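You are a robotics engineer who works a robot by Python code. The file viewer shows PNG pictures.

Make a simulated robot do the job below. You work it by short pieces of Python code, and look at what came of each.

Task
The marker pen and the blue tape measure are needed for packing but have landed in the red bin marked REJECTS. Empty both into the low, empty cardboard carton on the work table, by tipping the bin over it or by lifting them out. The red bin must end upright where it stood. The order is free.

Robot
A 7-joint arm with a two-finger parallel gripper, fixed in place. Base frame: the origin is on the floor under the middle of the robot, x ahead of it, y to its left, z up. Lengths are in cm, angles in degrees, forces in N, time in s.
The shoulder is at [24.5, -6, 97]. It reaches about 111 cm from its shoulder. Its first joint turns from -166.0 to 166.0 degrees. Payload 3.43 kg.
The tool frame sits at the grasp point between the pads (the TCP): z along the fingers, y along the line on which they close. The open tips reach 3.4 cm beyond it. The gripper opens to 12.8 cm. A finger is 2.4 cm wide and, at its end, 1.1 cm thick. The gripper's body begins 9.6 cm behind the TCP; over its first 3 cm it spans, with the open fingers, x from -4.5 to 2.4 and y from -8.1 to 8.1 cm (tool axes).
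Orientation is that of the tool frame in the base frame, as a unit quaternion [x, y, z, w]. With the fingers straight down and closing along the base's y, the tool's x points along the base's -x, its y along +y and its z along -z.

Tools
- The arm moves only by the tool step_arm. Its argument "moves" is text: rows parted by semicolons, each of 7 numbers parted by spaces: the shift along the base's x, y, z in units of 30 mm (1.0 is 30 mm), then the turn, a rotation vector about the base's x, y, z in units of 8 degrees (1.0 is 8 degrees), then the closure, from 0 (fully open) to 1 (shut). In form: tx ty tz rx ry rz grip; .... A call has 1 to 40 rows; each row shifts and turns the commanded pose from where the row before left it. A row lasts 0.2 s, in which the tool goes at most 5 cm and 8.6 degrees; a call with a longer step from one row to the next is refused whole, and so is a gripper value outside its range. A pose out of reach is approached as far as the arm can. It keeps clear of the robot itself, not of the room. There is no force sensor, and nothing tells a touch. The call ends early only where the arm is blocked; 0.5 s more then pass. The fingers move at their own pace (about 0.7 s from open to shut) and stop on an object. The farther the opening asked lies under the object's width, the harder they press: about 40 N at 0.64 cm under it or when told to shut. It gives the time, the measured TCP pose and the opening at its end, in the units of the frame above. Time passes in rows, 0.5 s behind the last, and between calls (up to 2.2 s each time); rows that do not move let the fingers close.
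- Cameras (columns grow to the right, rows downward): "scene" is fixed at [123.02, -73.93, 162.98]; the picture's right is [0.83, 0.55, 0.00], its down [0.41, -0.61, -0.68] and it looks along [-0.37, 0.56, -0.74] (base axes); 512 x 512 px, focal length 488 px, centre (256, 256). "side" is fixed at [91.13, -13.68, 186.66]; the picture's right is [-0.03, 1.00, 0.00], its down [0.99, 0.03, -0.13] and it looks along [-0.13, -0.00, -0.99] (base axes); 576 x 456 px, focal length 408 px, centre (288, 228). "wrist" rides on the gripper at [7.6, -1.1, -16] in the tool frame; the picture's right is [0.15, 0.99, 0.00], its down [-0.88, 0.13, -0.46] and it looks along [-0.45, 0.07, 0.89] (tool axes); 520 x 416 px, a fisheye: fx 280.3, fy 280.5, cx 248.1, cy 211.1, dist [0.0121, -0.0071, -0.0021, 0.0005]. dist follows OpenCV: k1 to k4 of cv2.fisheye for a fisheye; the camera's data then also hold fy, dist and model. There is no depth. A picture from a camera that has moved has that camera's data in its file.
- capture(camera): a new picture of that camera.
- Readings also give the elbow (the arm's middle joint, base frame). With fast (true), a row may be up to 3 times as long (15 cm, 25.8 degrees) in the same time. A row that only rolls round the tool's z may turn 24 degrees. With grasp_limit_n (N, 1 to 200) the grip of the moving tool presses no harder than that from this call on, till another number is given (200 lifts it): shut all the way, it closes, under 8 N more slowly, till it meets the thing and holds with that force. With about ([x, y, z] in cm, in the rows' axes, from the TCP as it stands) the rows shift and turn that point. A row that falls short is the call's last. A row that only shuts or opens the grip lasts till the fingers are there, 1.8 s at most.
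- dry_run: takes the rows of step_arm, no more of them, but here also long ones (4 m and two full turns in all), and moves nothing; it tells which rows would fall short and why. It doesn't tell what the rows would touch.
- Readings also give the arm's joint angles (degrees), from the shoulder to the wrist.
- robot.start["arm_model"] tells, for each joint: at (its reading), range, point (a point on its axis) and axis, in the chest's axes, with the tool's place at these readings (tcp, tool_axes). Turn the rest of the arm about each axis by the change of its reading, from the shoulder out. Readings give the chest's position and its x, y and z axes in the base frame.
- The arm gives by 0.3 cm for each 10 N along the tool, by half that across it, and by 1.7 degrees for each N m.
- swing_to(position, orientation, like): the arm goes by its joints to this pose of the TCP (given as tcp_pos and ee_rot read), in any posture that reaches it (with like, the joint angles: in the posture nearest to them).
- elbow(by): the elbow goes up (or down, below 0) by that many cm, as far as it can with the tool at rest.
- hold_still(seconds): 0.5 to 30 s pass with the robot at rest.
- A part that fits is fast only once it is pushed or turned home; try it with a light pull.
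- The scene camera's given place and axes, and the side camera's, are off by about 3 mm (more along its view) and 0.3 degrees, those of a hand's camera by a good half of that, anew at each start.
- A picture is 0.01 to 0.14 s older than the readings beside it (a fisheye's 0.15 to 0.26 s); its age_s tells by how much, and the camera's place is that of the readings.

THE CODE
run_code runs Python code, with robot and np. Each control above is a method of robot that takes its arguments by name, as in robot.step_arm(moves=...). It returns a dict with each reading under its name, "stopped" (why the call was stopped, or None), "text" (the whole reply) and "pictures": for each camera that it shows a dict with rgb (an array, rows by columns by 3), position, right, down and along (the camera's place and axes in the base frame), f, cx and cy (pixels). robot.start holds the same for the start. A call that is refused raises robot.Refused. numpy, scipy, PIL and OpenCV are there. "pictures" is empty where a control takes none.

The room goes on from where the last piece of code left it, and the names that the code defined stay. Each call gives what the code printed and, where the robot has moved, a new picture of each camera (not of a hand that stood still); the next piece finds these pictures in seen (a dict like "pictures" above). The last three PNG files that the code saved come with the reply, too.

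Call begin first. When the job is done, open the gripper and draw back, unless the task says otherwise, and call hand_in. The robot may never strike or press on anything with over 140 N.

Request:
begin()

```text
The code runs in /workdir/runs/start0.
t: 0.0
tcp_pos: [46.45, 0.1, 114.78]
ee_rot: [0.0, 1.0, 0.0, 0.0]
gripper_width: 12.79
joint angles: [-21.2, -30.6, -0.4, 123.4, 8.3, 86.5, 12.6]
elbow: [6.43, -13.1, 138.36]
chest position: [25.85, -0.06, 96.7]
chest axes: [[0.9999, 0.0, -0.0136], [0.0, 1.0, 0.0], [0.0136, 0.0, 0.9999]]
at 0 s; pictures: scene, wrist, side
```

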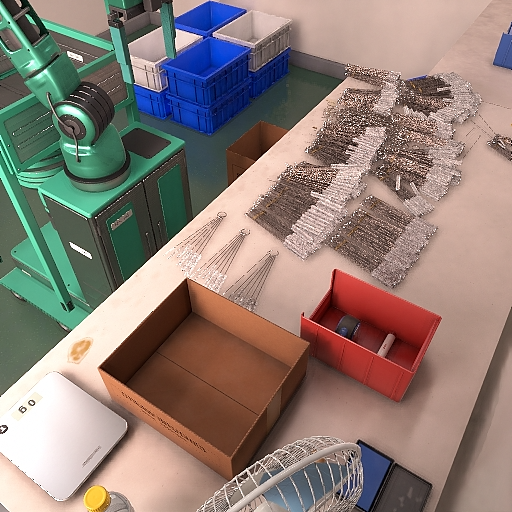

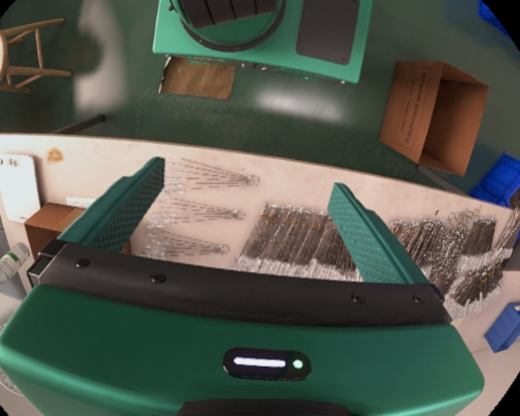

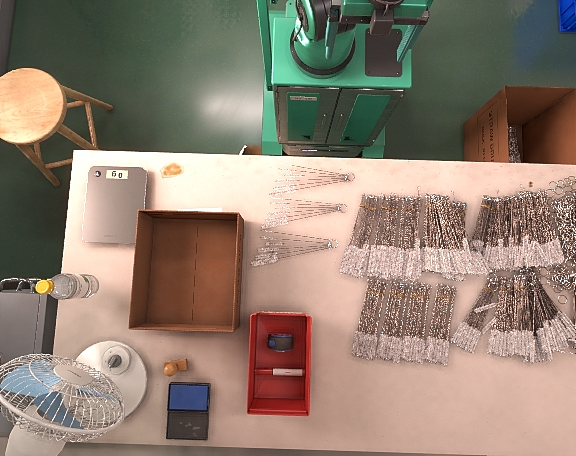

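```python
from PIL import Image
import json
st=robot.start
print(st.keys())
print(st['arm_model'])
for k,p in st['pictures'].items():
    print(k,{a:b for a,b in p.items() if a!='rgb'})
def crop(p,box,s,name):
    im=Image.fromarray(p['rgb'] if isinstance(p,dict) else p).crop(box)
    im=im.resize((im.width*s,im.height*s),Image.BICUBIC); im.save(name)
crop(st['pictures']['side'],(220,290,340,430),7,'a.png')
crop(st['pictures']['scene'],(280,250,460,420),6,'b.png')
crop(st['pictures']['side'],(0,150,340,456),3,'c.png')
```

```text
dict_keys(['stopped', 'text', 't', 'tcp_pos', 'ee_rot', 'gripper_width', 'joint angles', 'elbow', 'chest position', 'chest axes', 'pictures', 'arm_model'])
{'at': [-21.23, -30.6, -0.42, 123.4, 8.31, 86.49, 12.6], 'range': [[-164.0, 164.0], [-84.0, 118.0], [-147.0, 147.0], [2.0, 147.0], [-84.0, 84.0], [-115.0, 115.0], [-172.0, 172.0]], 'point': [[-1.12, -6.0, -14.65], [-1.32, -6.0, 0.35], [-7.97, -8.52, 12.03], [-20.18, -13.14, 41.43], [9.65, -1.76, 44.42], [18.07, 0.11, 44.12], [18.25, 0.1, 37.12]], 'axis': [[0.0136, 0.0, -0.9999], [-0.362, 0.9322, -0.0049], [-0.4862, -0.1843, 0.8542], [-0.3561, 0.9344, -0.0011], [-0.0333, -0.0139, -0.9993], [-0.2174, 0.9761, -0.0063], [0.0265, -0.0005, -0.9996]], 'slides': [False, False, False, False, False, False, False], 'tcp': [18.73, 0.09, 19.02], 'tool_axes': [[-0.9996, 0.0006, -0.0265], [0.0006, 1.0, -0.0005], [0.0265, -0.0005, -0.9996]]}
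scene {'position': array([123.02, -73.93, 162.98]), 'right': array([0.8337, 0.5523, 0.    ]), 'down': array([ 0.407 , -0.6145, -0.6758]), 'along': array([-0.3732,  0.5634, -0.7371]), 'f': 488.4, 'cx': 256.0, 'cy': 256.0, 'age_s': 0.063}
wrist {'position': array([ 38.79,  -0.88, 130.82]), 'right': array([-1.454e-01,  9.894e-01,  1.000e-04]), 'down': array([0.8814, 0.1294, 0.4542]), 'along': array([ 0.4494,  0.0662, -0.8909]), 'f': 280.3, 'cx': 248.1, 'cy': 211.1, 'fy': 280.5, 'dist': array([ 0.0121, -0.0071, -0.0021,  0.0005]), 'model': 'fisheye', 'age_s': 0.247}
side {'position': array([ 91.13, -13.68, 186.66]), 'right': array([-0.0346,  0.9994,  0.    ]), 'down': array([ 0.9908,  0.0343, -0.1309]), 'along': array([-0.1308, -0.0045, -0.9914]), 'f': 408.1, 'cx': 288.0, 'cy': 228.0, 'age_s': 0.061}
at 0 s; pictures: a.png, b.png, c.png
```

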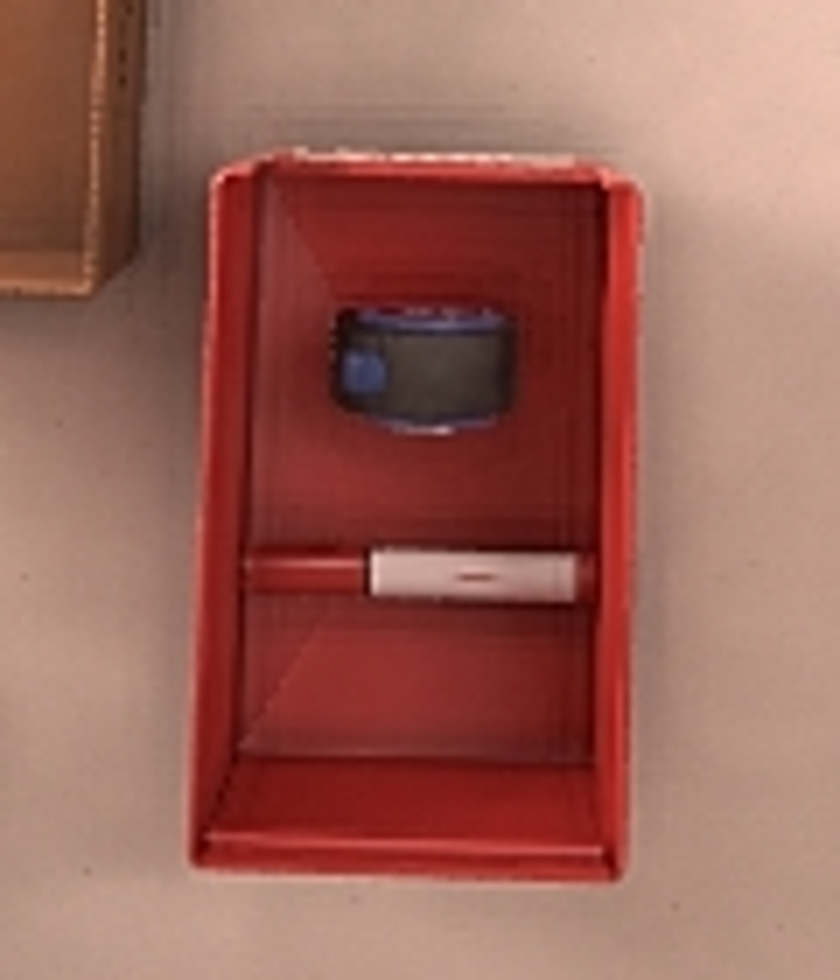

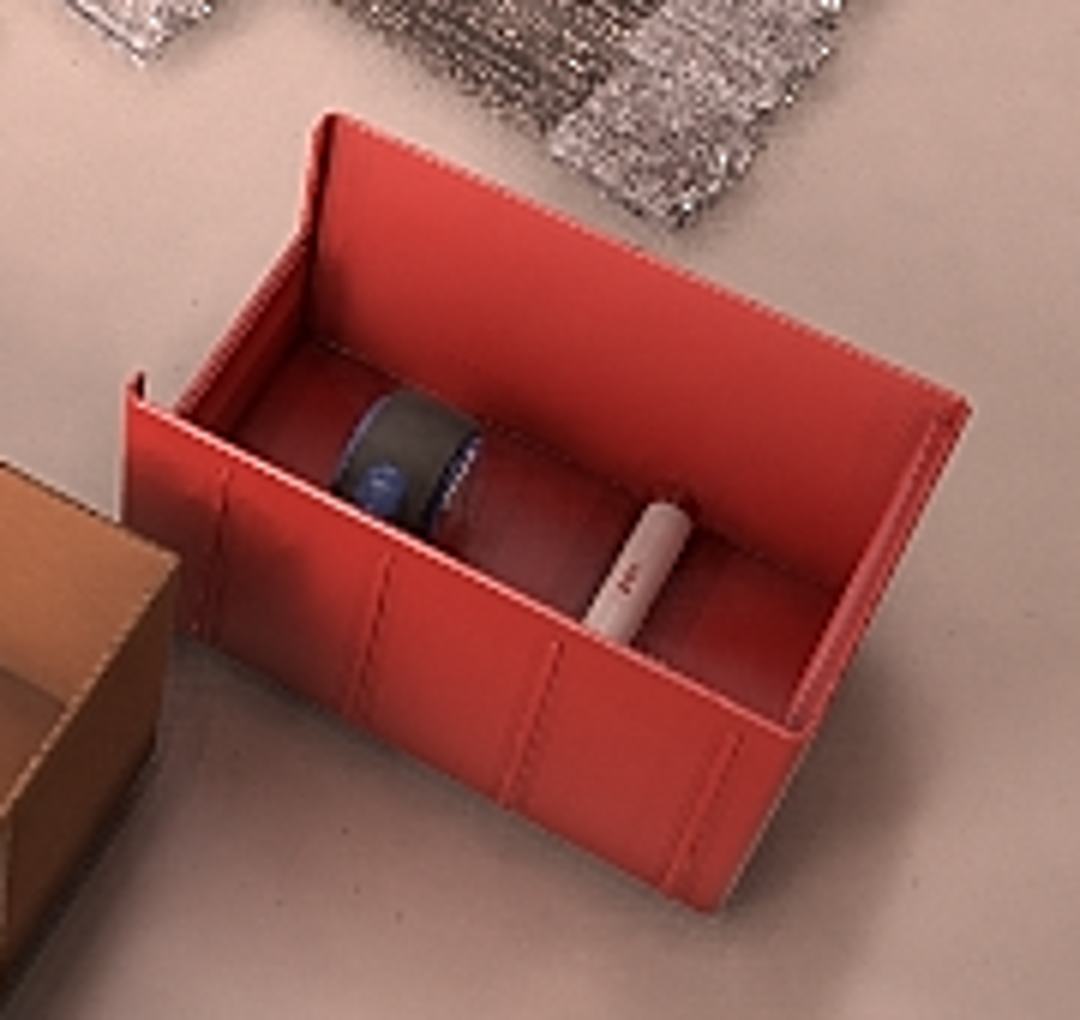

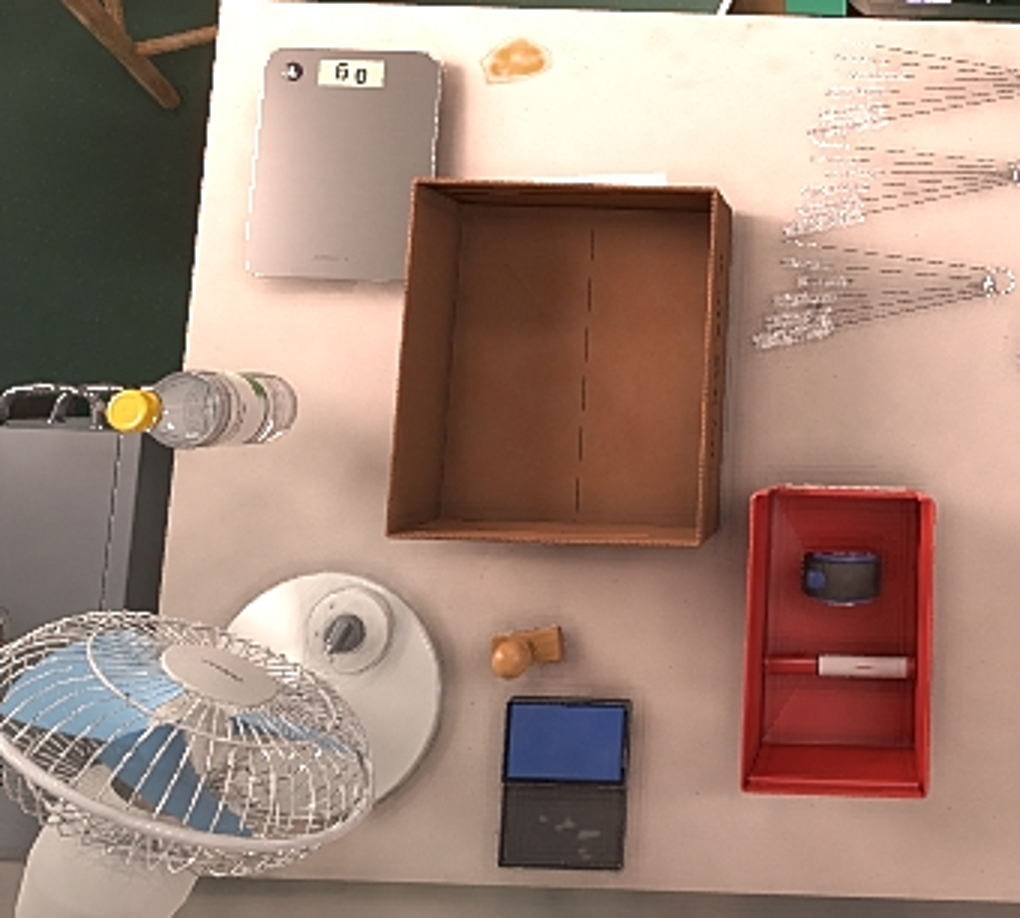

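```python
import cv2
from scipy.spatial.transform import Rotation as R
np.set_printoptions(precision=2,suppress=True)
def ray(p,u,v):
    if p.get('model')=='fisheye':
        K=np.array([[p['f'],0,p['cx']],[0,p['fy'],p['cy']],[0,0,1.]])
        x,y=cv2.fisheye.undistortPoints(np.array([[[u,v]]],float),K,np.array(p['dist'],float))[0,0]
    else:
        x=(u-p['cx'])/p['f'];y=(v-p['cy'])/p['f']
    d=np.array(p['along'])+x*np.array(p['right'])+y*np.array(p['down'])
    return np.array(p['position'],float),d/np.linalg.norm(d)
def tri(*rays):
    A=np.zeros((3,3));b=np.zeros(3)
    for o,d in rays:
        M=np.eye(3)-np.outer(d,d);A+=M;b+=M@o
    x=np.linalg.solve(A,b)
    return x,[round(float(np.linalg.norm(np.cross(x-o,d))),2) for o,d in rays]
def atz(p,u,v,z):
    o,d=ray(p,u,v);return o+d*(z-o[2])/d[2]
def proj(p,X):
    X=np.atleast_2d(np.array(X,float))-p['position']
    c=np.stack([X@p['right'],X@p['down'],X@p['along']],1)
    if p.get('model')=='fisheye':
        r=np.hypot(c[:,0],c[:,1]);th=np.arctan2(r,c[:,2]);k=p['dist']
        td=th*(1+k[0]*th**2+k[1]*th**4+k[2]*th**6+k[3]*th**8)
        return np.stack([p['cx']+p['f']*td*c[:,0]/r,p['cy']+p['fy']*td*c[:,1]/r],1)
    return np.stack([p['cx']+p['f']*c[:,0]/c[:,2],p['cy']+p['f']*c[:,1]/c[:,2]],1)
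S0=st['pictures']['scene'];D0=st['pictures']['side']
def sb(u,v):return ray(S0,280+u/6-.5,250+v/6-.5)
def da(u,v):return ray(D0,220+u/7-.5,290+v/7-.5)
def dc(u,v):return ray(D0,u/3-.5,150+v/3-.5)
for n,a,b in [('-x+y',(330,113),(640,185)),('+x+y',(970,405),(625,880)),('+x-y',(803,738),(192,868)),('-x-y',(130,390),(213,178)),('tape btn',(378,485),(362,372)),('pen end',(668,510),(575,577)),('pen logo',(628,578),(477,577)),('floor -x+y',(308,338),(595,290))]:
    print(n,tri(sb(*a),da(*b)))
for n,a,b in [('c-x+y',(188,278),(716,187)),('c+x+y',(309,343),(699,545)),('c+x-y',(232,459),(387,535)),('c-x-y',(98,368),(413,180)),('c bot +x+y',(306,374),(719,527))]:
    print(n,tri(ray(S0,*a),dc(*b)))
print('stain',tri(ray(S0,80,350),ray(D0,171.5,170)))
print('bottle',tri(ray(S0,97,497),ray(D0,44,286)))
print('ring',tri(ray(S0,274,253),ray(D0,334,244)))
```

```text
-x+y (array([99.22, -7.77, 84.6 ]), [0.01, 0.01])
+x+y (array([122.39,  -7.64,  84.71]), [0.04, 0.04])
+x-y (array([122.37, -22.33,  85.05]), [0.0, 0.0])
-x-y (array([ 99.49, -22.64,  85.35]), [0.07, 0.07])
tape btn (array([106.7 , -17.42,  79.35]), [0.03, 0.03])
pen end (array([114.79,  -9.2 ,  74.2 ]), [0.09, 0.09])
pen logo (array([114.8 , -12.93,  74.65]), [0.07, 0.07])
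floor -x+y (array([102.38,  -9.66,  75.77]), [1.68, 1.68])
c-x+y (array([ 74.17, -26.81,  83.92]), [0.36, 0.36])
c+x+y (array([103.64, -26.81,  84.27]), [0.09, 0.09])
c+x-y (array([103.85, -52.29,  84.17]), [0.22, 0.22])
c-x-y (array([ 74.38, -52.53,  84.34]), [0.2, 0.2])
c bot +x+y (array([103.64, -26.52,  72.17]), [0.31, 0.31])
stain (array([ 60.49, -48.24,  72.17]), [0.19, 0.19])
bottle (array([ 94.06, -68.76,  93.36]), [0.11, 0.11])
ring (array([80.16, -1.06, 72.03]), [0.06, 0.06])
at 0 s; pictures: none, as the robot has not moved
```

```python
cur=dict(st); G=0.0
def ori(yaw=-90,tilt=0):
    return R.from_euler('y',-tilt,degrees=True)*R.from_euler('z',yaw,degrees=True)*R.from_quat([0,1,0,0])
def rows(p0,r0,p1,r1,g,step=2.5,astep=6,n=None):
    d=np.array(p1,float)-p0; rv=np.degrees((r1*r0.inv()).as_rotvec())
    if n is None: n=max(1,int(np.ceil(max(np.linalg.norm(d)/step,np.linalg.norm(rv)/astep))))
    return [list(d/n/3)+list(rv/n/8)+[g] for i in range(n)]
def txt(rs): return '; '.join(' '.join('%.5f'%x for x in r) for r in rs)
def pose(): return np.array(cur['tcp_pos'],float),R.from_quat(cur['ee_rot'])
def show(r):
    print('t',r['t'],'pos',r['tcp_pos'],'rot',r['ee_rot'],'w',r['gripper_width'],'q',r['joint angles'],'elbow',r['elbow'],'stopped',r['stopped'])
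def go(p,r=None,g=None,step=2.5,astep=6,n=None,**kw):
    global cur,G
    p0,r0=pose()
    if r is None:r=r0
    if g is not None:G=g
    rs=rows(p0,r0,p,r,G,step,astep,n)
    for i in range(0,len(rs),40):
        cur=robot.step_arm(moves=txt(rs[i:i+40]),**kw)
        if cur['stopped']:break
    show(cur);return cur
def dry(way):
    p0,r0=pose();rs=[]
    for p,r in way:
        rs+=rows(p0,r0,p,r,G,n=1);p0,r0=np.array(p,float),r
    print(robot.dry_run(moves=txt(rs))['text'])
print(ori(-90,12).as_matrix())
dry([((80,-15,108),ori()),((103,-15,100),ori()),((106.3,-15,90),ori()),((106.3,-15,77),ori())])
for t in (8,10,12,15):
    dry([((80,-15,108),ori()),((103,-15,100),ori()),((113,-15,90),ori(-90,t)),((114.8-3.4*np.sin(np.radians(t)),-15,76.3),ori(-90,t))])
```

```text
[[-0.    0.98  0.21]
 [ 1.    0.    0.  ]
 [-0.    0.21 -0.98]]
every row is in reach
would fall short: row 3, 4 (row 3: the arm is stretched; short by 2.4 cm and 1.0 degrees; no clear posture reaches the last pose from here; it does with the tool turned by [0.0, -15.0, 0.0] degrees about the base axes)
every row is in reach
every row is in reach
every row is in reach
at 0 s; pictures: scene, wrist, side
```

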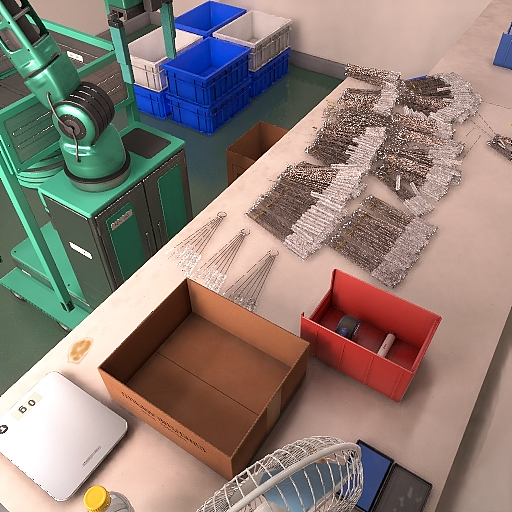

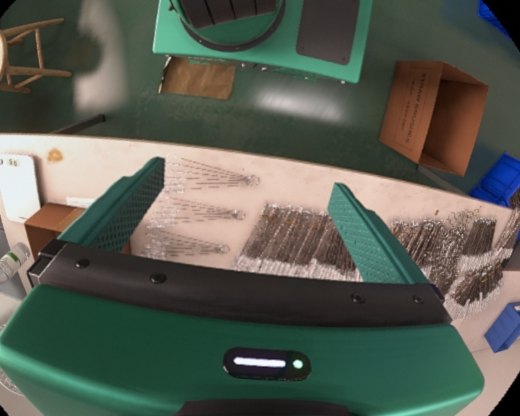

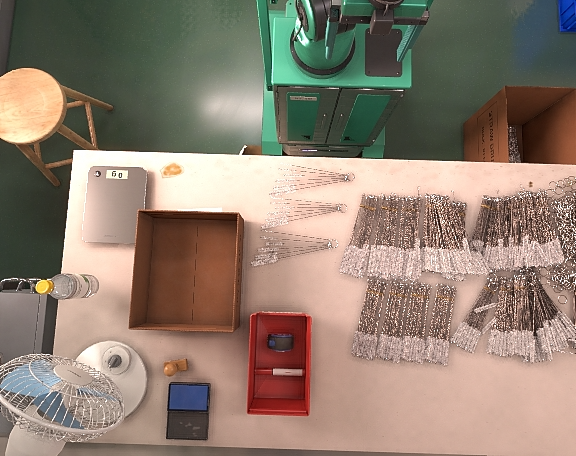

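```python
go((80,-15,108),ori(),g=0,step=3,astep=6)
go((104,-17,97),ori(),g=0.45,step=2.5)
```

```text
t 4.1 pos [79.96, -14.91, 108.13] rot [0.707, 0.707, -0.001, -0.001] w 12.79 q [-1.8, 13.6, -16.8, 91.4, -15.5, 74.6, 90.3] elbow [39.01, -6.92, 140.31] stopped None
t 6.8 pos [103.91, -17.1, 97.09] rot [0.707, 0.707, 0.0, -0.001] w 7.08 q [9.5, 51.6, -1.6, 42.0, -17.6, 85.4, 97.1] elbow [62.49, -12.49, 122.05] stopped None
at 7 s; pictures: scene, wrist, side
```

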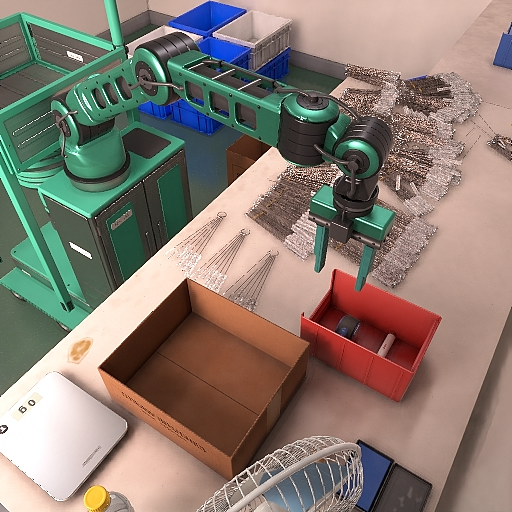

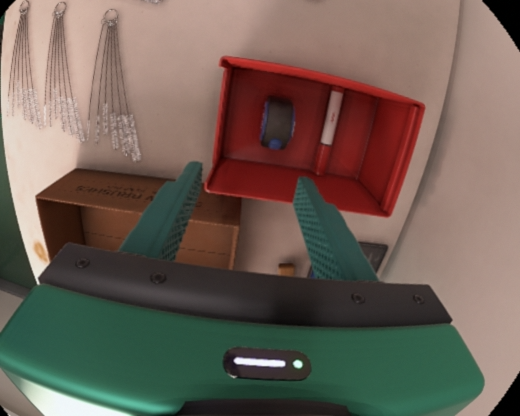

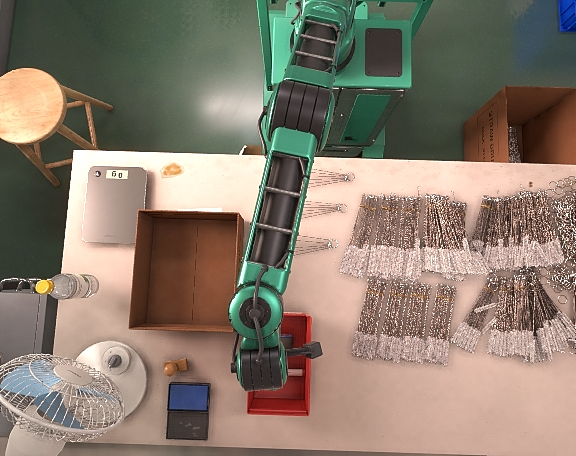

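```python
W1=seen['wrist']
crop(W1,(195,45,435,225),5,'a.png')
go((106.3,-15,89),ori())
W2=robot.capture(camera='wrist')['pictures']['wrist']
crop(W2,(150,20,450,260),4,'b.png')
print(W1['position'],W2['position'])
```

```text
t 8.0 pos [106.32, -15.04, 88.92] rot [0.707, 0.708, 0.0, 0.0] w 7.08 q [6.8, 56.9, -3.3, 43.1, -15.2, 78.9, 96.4] elbow [64.61, -11.18, 118.58] stopped None
[102.85  -9.49 113.12] [105.24  -7.48 105.  ]
at 8 s; pictures: scene, wrist, side, a.png, b.png
```

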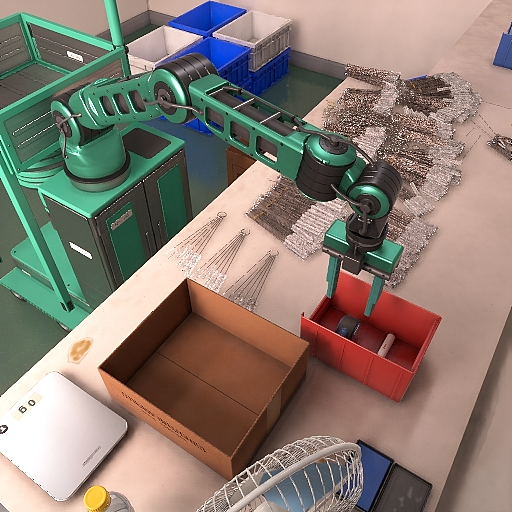

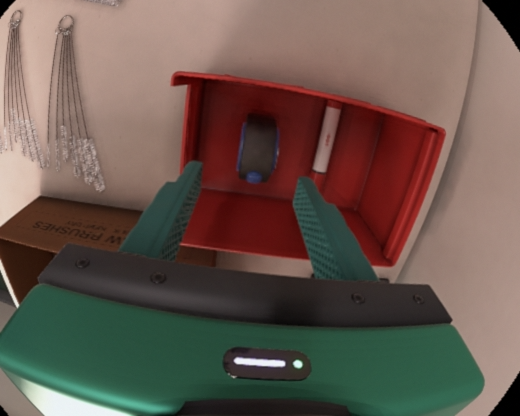

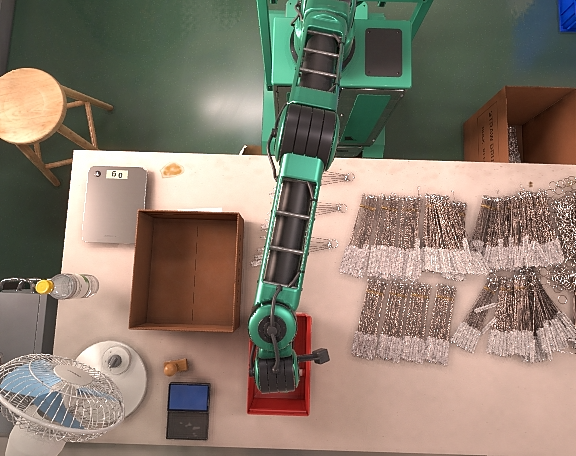

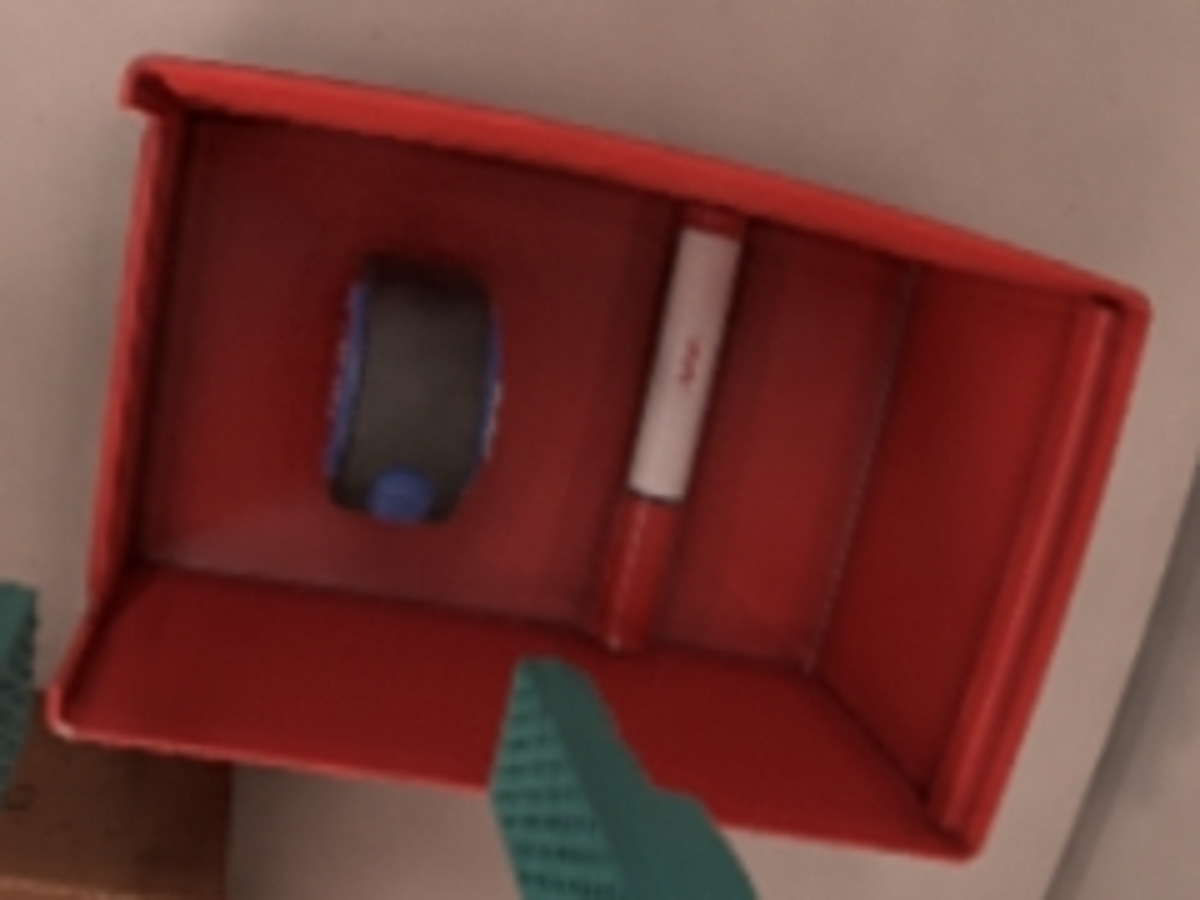

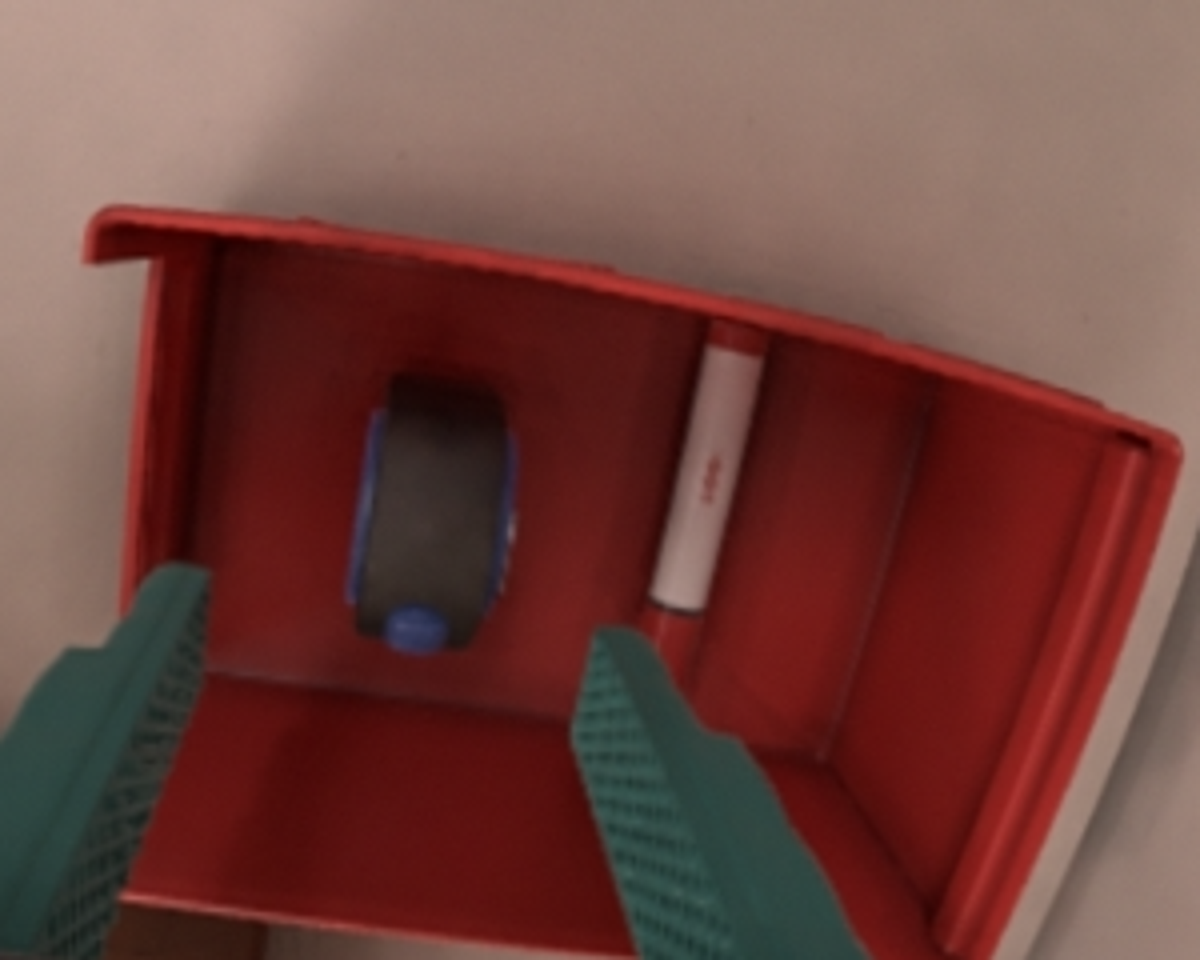

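```python
def w1(u,v):return ray(W1,195+u/5-.5,45+v/5-.5)
def w2(u,v):return ray(W2,150+u/4-.5,20+v/4-.5)
def onz(r,z):return r[0]+r[1]*(z-r[0][2])/r[1][2]
print('btn',tri(w1(401,494),w2(415,630),sb(378,485),da(362,372)),tri(w1(401,494),w2(415,630)))
print('logo',tri(w1(690,364),w2(711,480),sb(628,578),da(477,577)),tri(w1(690,364),w2(711,480)))
print('cap line',tri(w1(654,500),w2(676,610),da(368,573)))
print('end line',tri(w1(712,232),w2(734,350),da(577,577)))
print('floor +x-y',tri(w1(815,672),w2(828,760),da(238,755)))
print('floor -x-y',onz(w1(138,562),72.5),onz(w1(815,672),72.5),onz(w2(828,760),72.5),onz(w1(190,118),72.5),onz(w1(915,265),72.5))
print('rim',tri(w1(1148,298),w2(1182,440),sb(970,405),da(625,880)))
for z in (76,):
  print('tape sides',onz(w2(358,505),z),onz(w2(516,520),z),onz(w1(335,385),z),onz(w1(499,400),z),onz(da(425,305),z),onz(da(425,433),z))
  print('tape ends',onz(da(330,365),z),onz(da(518,365),z),onz(w2(447,378),z),onz(w1(425,260),z))
print('pen',onz(w1(618,650),73.5),onz(w1(715,205),73.5),onz(w2(709,470),73.5),onz(w2(681,465),73.5),onz(w2(740,475),73.5))
p,r=pose()
print(proj(W2,[p+r.apply([1.2,s*3.54,3.4]) for s in (-1,1)])*4-np.array([600,80])+2)
```

```text
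btn (array([106.95, -17.11,  78.84]), [0.34, 0.27, 0.31, 0.39]) (array([107.19, -16.94,  78.82]), [0.07, 0.07])
logo (array([114.94, -12.79,  74.59]), [0.25, 0.14, 0.1, 0.25]) (array([115.26, -12.75,  74.07]), [0.1, 0.1])
cap line (array([115.18, -17.02,  73.54]), [0.19, 0.06, 0.23])
end line (array([114.56,  -9.  ,  75.51]), [0.18, 0.14, 0.25])
floor +x-y (array([122.3 , -21.71,  72.42]), [0.22, 0.1, 0.25])
floor -x-y [100.63 -21.58  72.5 ] [122.49 -21.66  72.5 ] [122.24 -21.57  72.5 ] [100.44  -8.36  72.5 ] [122.27  -8.23  72.5 ]
rim (array([122.4 ,  -7.62,  84.68]), [0.11, 0.11, 0.04, 0.05])
tape sides [105.31 -14.65  76.  ] [109.52 -14.43  76.  ] [105.38 -14.92  76.  ] [109.76 -14.59  76.  ] [104.62 -15.27  76.  ] [109.31 -15.1   76.  ]
tape ends [106.95 -18.77  76.  ] [106.7  -11.69  76.  ] [107.1  -10.96  76.  ] [107.16 -11.23  76.  ]
pen [115.4  -21.78  73.5 ] [115.29  -8.1   73.5 ] [115.21 -12.56  73.5 ] [114.34 -12.58  73.5 ] [116.18 -12.53  73.5 ]
[[210.42 569.29]
 [591.14 621.6 ]]
at 8 s; pictures: none, as the robot has not moved
```

```python
go((107.3,-14.9,86),ori(),g=0.47,step=1.5)
go((107.3,-14.9,77.4),ori(),step=1.2)
crop(robot.capture(camera='scene')['pictures']['scene'],(280,230,460,420),5,'b.png')
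```

```text
t 9.1 pos [107.09, -14.96, 85.95] rot [0.707, 0.707, 0.0, -0.001] w 6.78 q [6.7, 59.7, -3.3, 41.5, -14.3, 77.8, 95.8] elbow [65.55, -10.93, 116.17] stopped None
t 11.1 pos [107.59, -14.79, 77.38] rot [0.707, 0.707, 0.0, -0.001] w 6.78 q [5.8, 64.0, -4.7, 45.1, -12.7, 69.9, 94.2] elbow [67.06, -10.76, 113.36] stopped None
at 11 s; pictures: scene, wrist, side, b.png
```

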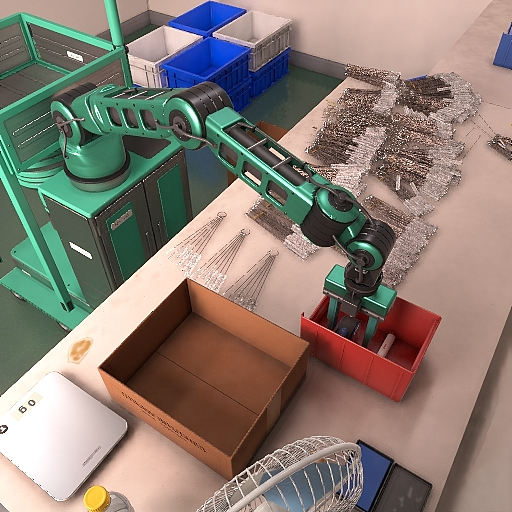

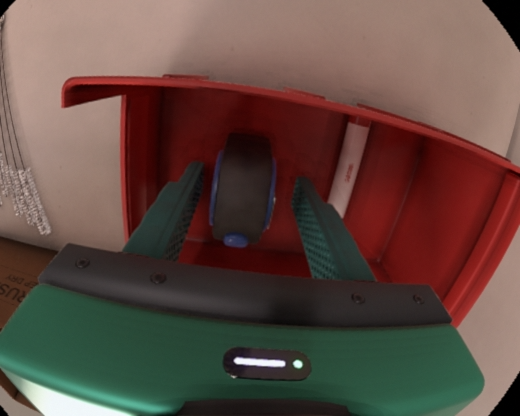

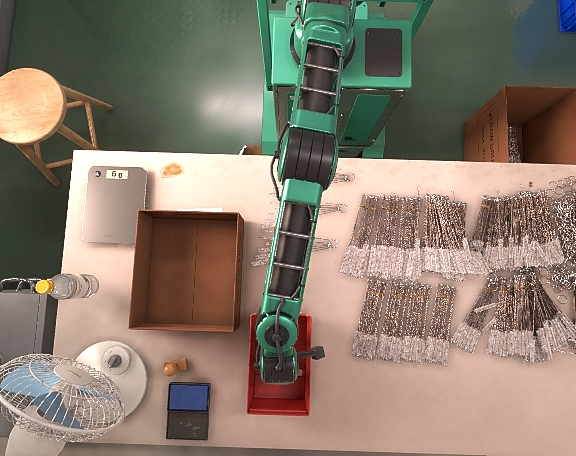

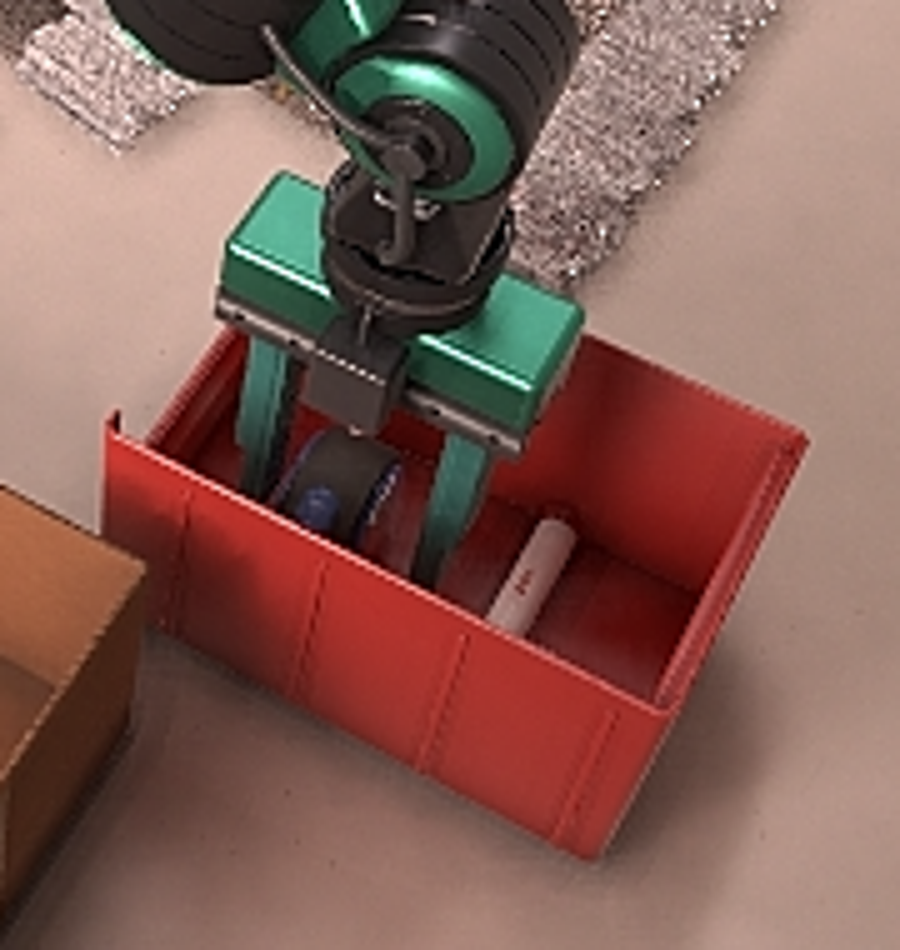

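```python
def rel(d=(0,0,0),rv=(0,0,0),g=None,n=1,**kw):
    global cur,G
    if g is not None:G=g
    row=list(np.array(d,float)/n/3)+list(np.array(rv,float)/n/8)+[G]
    cur=robot.step_arm(moves=txt([row]*n),**kw);show(cur);return cur
rel((-0.25,0,0))
rel(g=1,grasp_limit_n=25)
rel(n=2)
rel((0,0,3),n=4)
```

```text
t 11.5 pos [107.27, -14.78, 77.29] rot [0.707, 0.707, 0.0, -0.001] w 6.78 q [5.7, 63.4, -4.9, 46.4, -12.8, 69.2, 94.2] elbow [66.97, -10.42, 113.57] stopped None
t 13.4 pos [107.22, -14.78, 77.29] rot [0.709, 0.705, 0.0, 0.004] w 3.2 q [5.4, 62.8, -5.3, 47.6, -12.6, 68.0, 94.2] elbow [66.84, -10.48, 113.94] stopped None
t 14.6 pos [107.42, -14.83, 77.34] rot [0.709, 0.705, 0.001, 0.003] w 3.2 q [5.6, 63.1, -5.1, 47.0, -12.6, 68.3, 94.2] elbow [66.53, -10.56, 114.05] stopped None
t 15.8 pos [107.23, -14.89, 80.31] rot [0.709, 0.705, 0.0, 0.004] w 3.2 q [5.7, 61.5, -4.6, 46.0, -12.0, 71.1, 93.9] elbow [66.33, -10.35, 115.29] stopped None
at 16 s; pictures: scene, wrist, side
```

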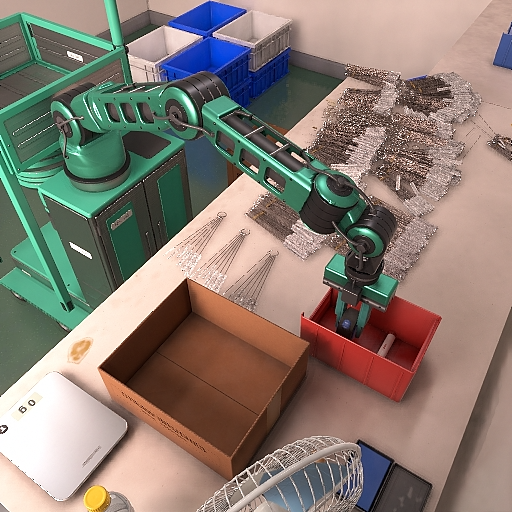

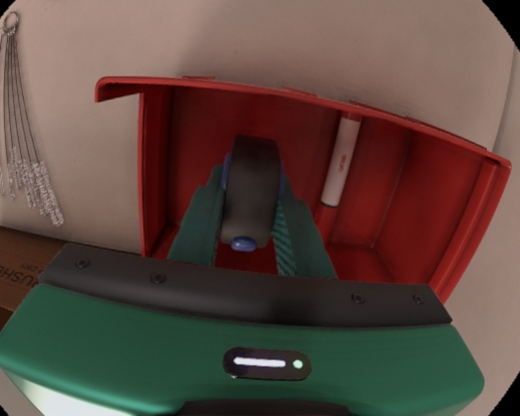

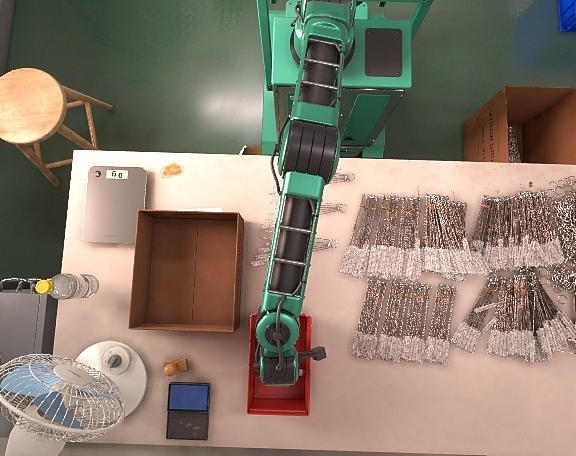

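```python
crop(seen['wrist'],(150,100,350,300),4,'a.png')
rel((-1,0,13),n=9)
crop(robot.capture(camera='wrist')['pictures']['wrist'],(150,100,350,300),4,'b.png')
crop(robot.capture(camera='scene')['pictures']['scene'],(280,200,460,420),5,'c.png')
```

```text
t 18.1 pos [106.5, -15.02, 93.44] rot [0.709, 0.705, 0.0, -0.001] w 3.2 q [7.8, 57.0, -1.4, 36.6, -17.4, 85.5, 99.3] elbow [64.45, -11.4, 118.4] stopped None
at 18 s; pictures: scene, wrist, side, a.png, b.png, c.png
```

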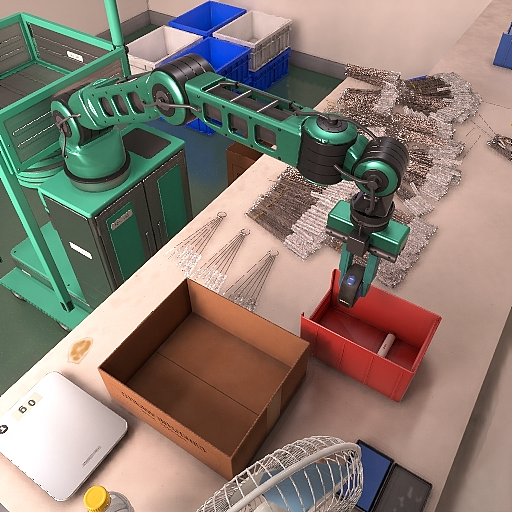

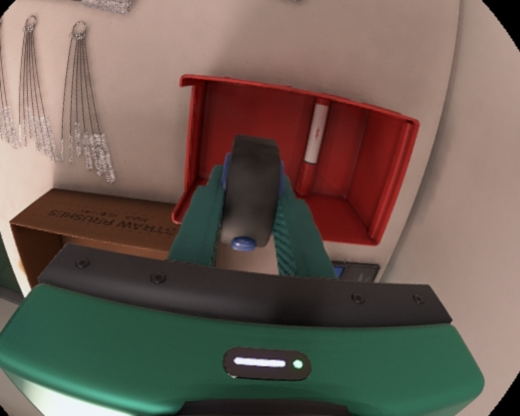

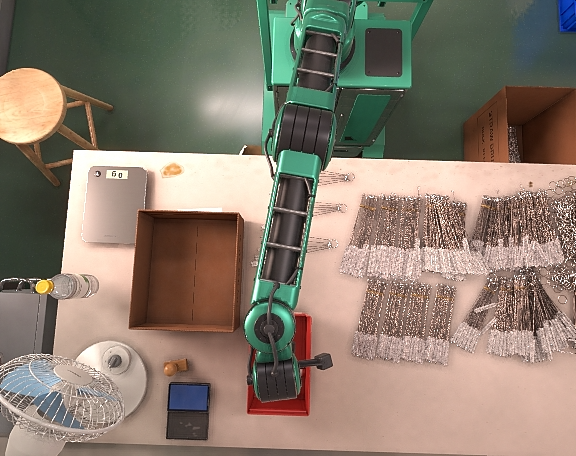

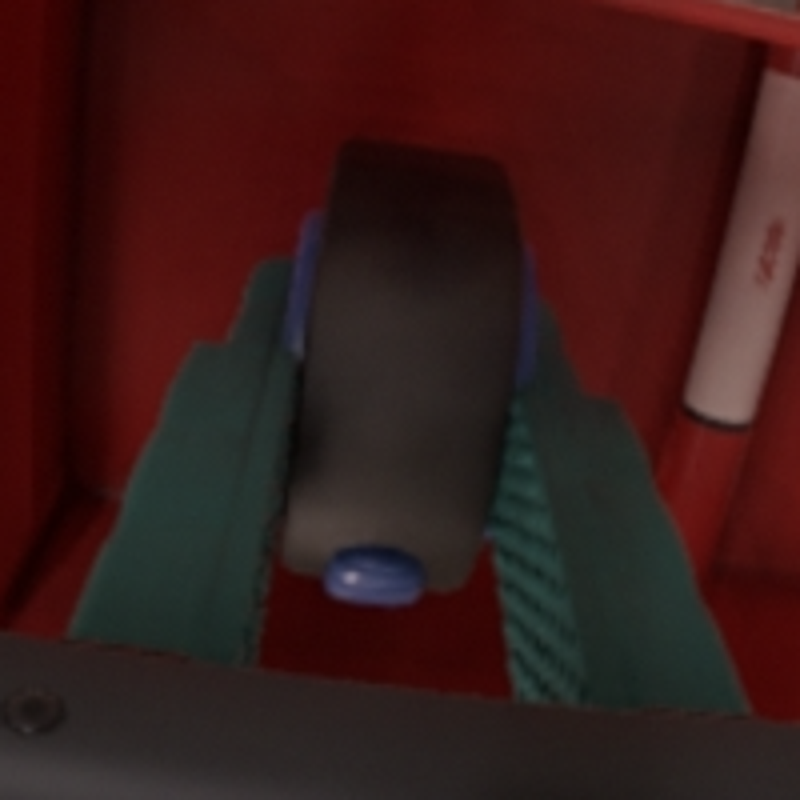

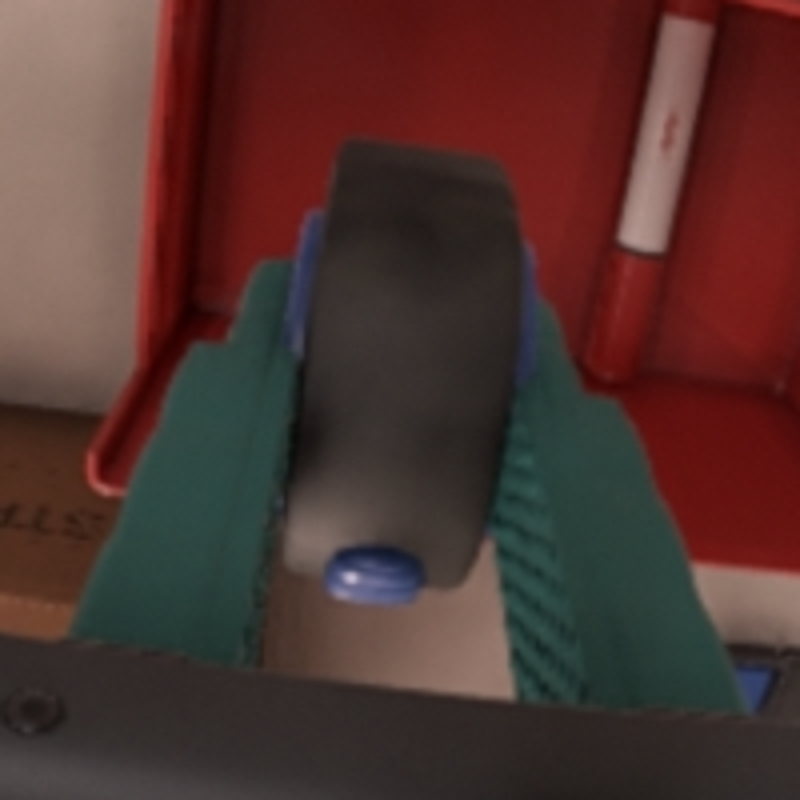

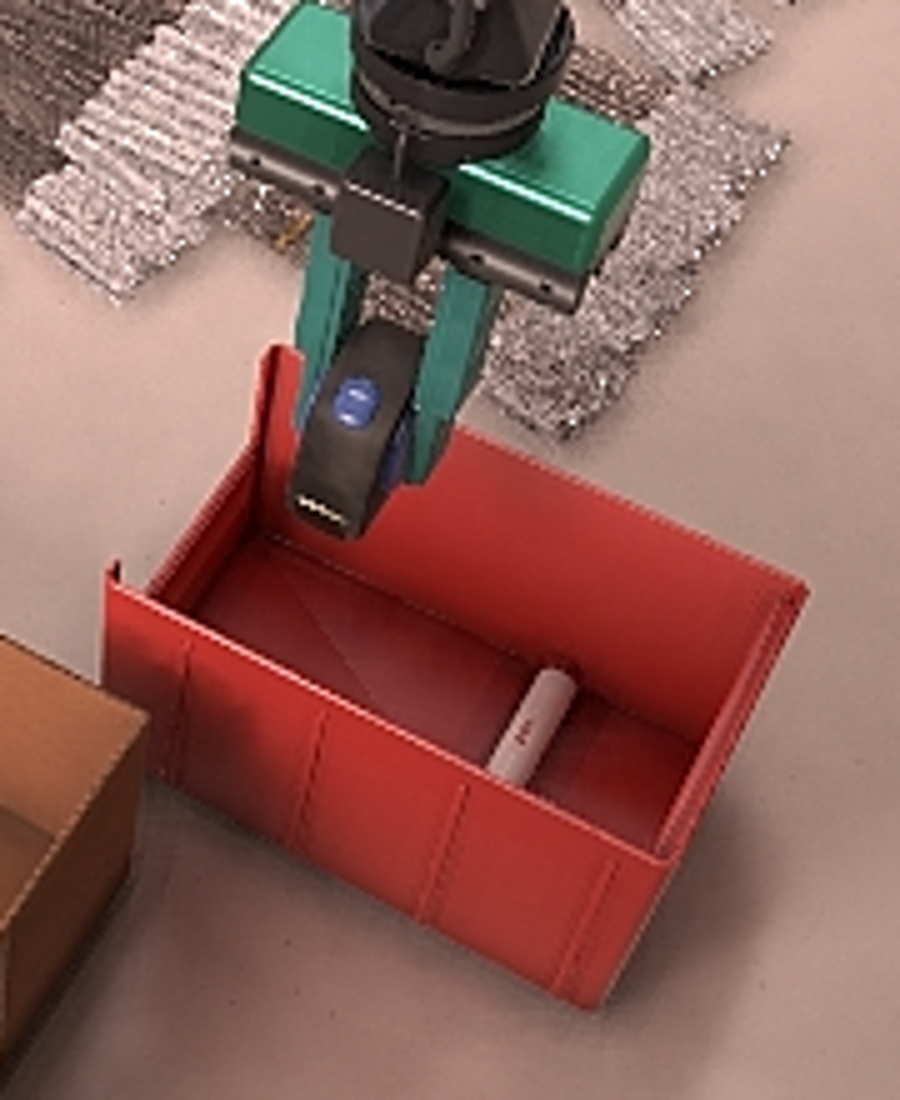

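```python
go((84.5,-39,93.5),ori(),step=2)
go((84.5,-39,78.6),ori(),step=1.5)
Wc=robot.capture(camera='wrist')['pictures']['wrist']
crop(robot.capture(camera='scene')['pictures']['scene'],(90,240,320,480),4,'c.png')
```

```text
t 21.9 pos [84.29, -38.75, 93.31] rot [0.707, 0.707, 0.001, 0.004] w 3.2 q [19.3, 34.8, -21.2, 80.8, -27.5, 62.5, 77.9] elbow [51.22, -17.12, 132.17] stopped None
t 24.4 pos [84.57, -39.03, 78.64] rot [0.706, 0.708, -0.001, 0.0] w 3.2 q [17.1, 44.6, -23.9, 87.1, -25.4, 47.4, 74.6] elbow [57.12, -17.6, 127.03] stopped None
at 24 s; pictures: scene, wrist, side, c.png
```

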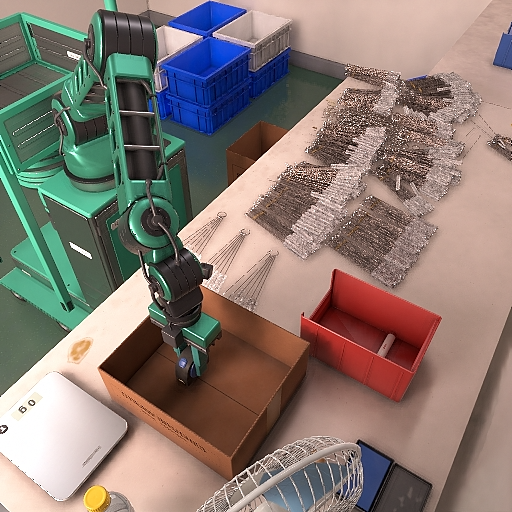

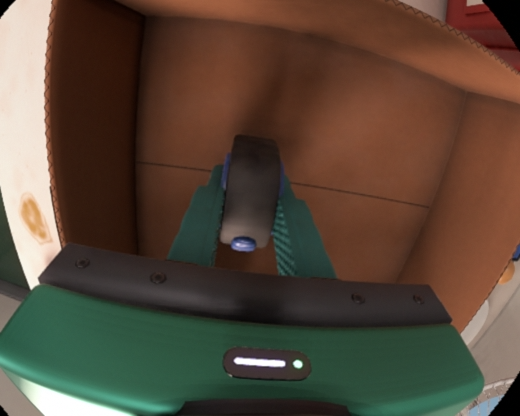

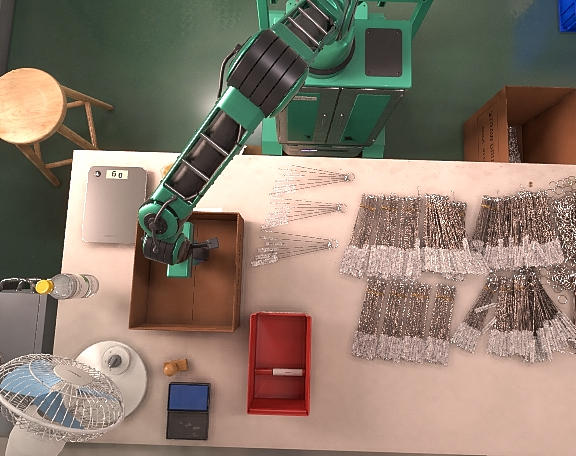

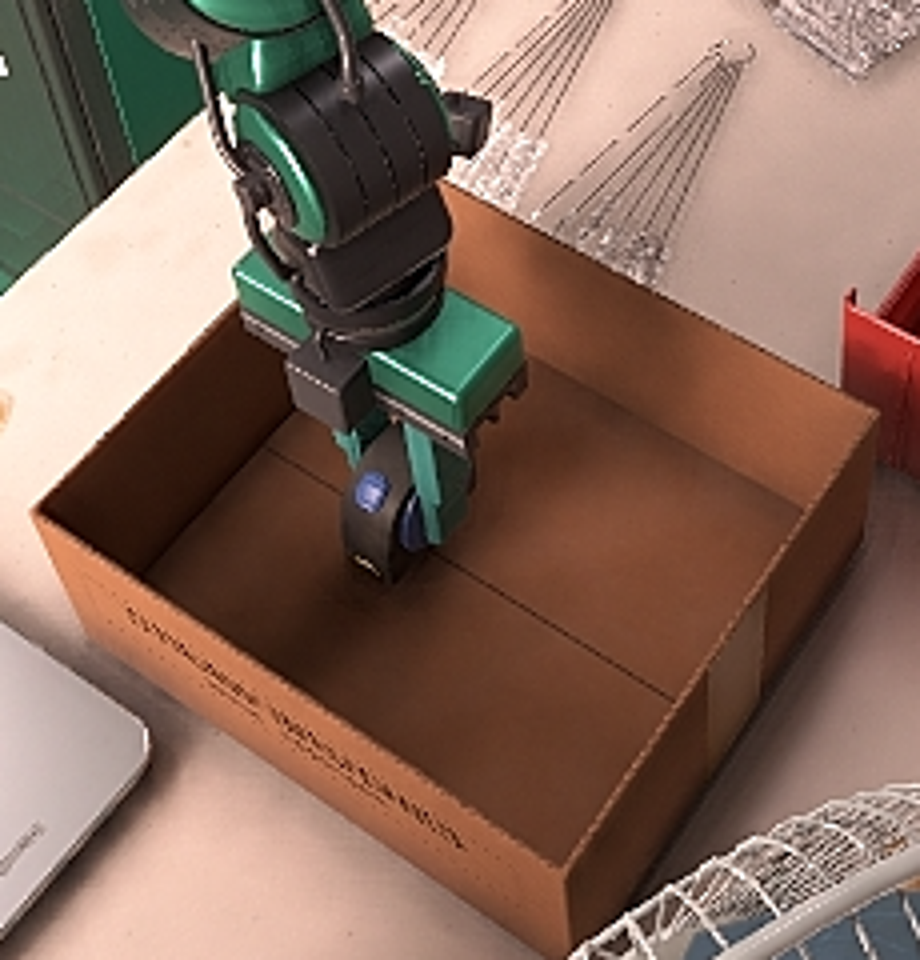

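```python
def sc(u,v):return ray(S0,90+u/4-.5,240+v/4-.5)
for z in (72,72.5,73,73.5):
    print(z,atz(Wc,137,162,z),atz(Wc,430,207,z),'|',onz(sc(270,450),z),onz(sc(670,698),z),'|',onz(dc(593,230),z),onz(dc(577,510),z))
print(tri(ray(Wc,145,17),dc(714,212)),tri(ray(Wc,137,162),sc(266,448)))
```

```text
72 [ 74.78 -39.47  72.  ] [103.94 -39.48  72.  ] | [ 74.68 -39.35  72.  ] [100.19 -39.11  72.  ] | [ 76.37 -39.96  72.  ] [102.31 -39.78  72.  ]
72.5 [ 74.97 -39.29  72.5 ] [103.49 -39.29  72.5 ] | [ 74.95 -39.54  72.5 ] [100.32 -39.31  72.5 ] | [ 76.43 -39.85  72.5 ] [102.26 -39.66  72.5 ]
73 [ 75.16 -39.11  73.  ] [103.04 -39.11  73.  ] | [ 75.21 -39.73  73.  ] [100.44 -39.5   73.  ] | [ 76.5  -39.73  73.  ] [102.21 -39.55  73.  ]
73.5 [ 75.36 -38.93  73.5 ] [102.58 -38.93  73.5 ] | [ 75.48 -39.92  73.5 ] [100.57 -39.69  73.5 ] | [ 76.56 -39.62  73.5 ] [102.16 -39.43  73.5 ]
(array([ 75.16, -27.87,  74.87]), [0.6, 0.6]) (array([ 74.7 , -39.45,  72.2 ]), [0.15, 0.15])
at 24 s; pictures: none, as the robot has not moved
```

```python
rel((0,0,-1.3),n=4)
rel(g=0.68,n=2)
rel(g=0.5,n=3)
rel((0,0,17),n=10)
```

```text
t 25.6 pos [84.65, -39.12, 77.43] rot [0.706, 0.708, 0.0, -0.001] w 3.2 q [17.4, 45.6, -23.6, 86.9, -25.3, 46.5, 74.5] elbow [57.59, -18.18, 126.24] stopped None
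t 26.4 pos [84.58, -39.02, 77.36] rot [0.706, 0.708, 0.0, -0.001] w 4.1 q [17.4, 45.7, -23.6, 87.0, -25.2, 46.4, 74.5] elbow [57.58, -18.03, 126.27] stopped None
t 27.6 pos [84.56, -39.0, 77.34] rot [0.706, 0.708, -0.001, -0.001] w 6.38 q [17.4, 45.7, -23.6, 87.0, -25.2, 46.4, 74.5] elbow [57.58, -18.03, 126.27] stopped None
t 30.1 pos [84.66, -39.02, 94.36] rot [0.706, 0.708, -0.001, -0.001] w 6.38 q [20.3, 35.1, -20.7, 78.4, -29.7, 64.8, 79.9] elbow [51.46, -17.8, 132.11] stopped None
at 30 s; pictures: scene, wrist, side
```

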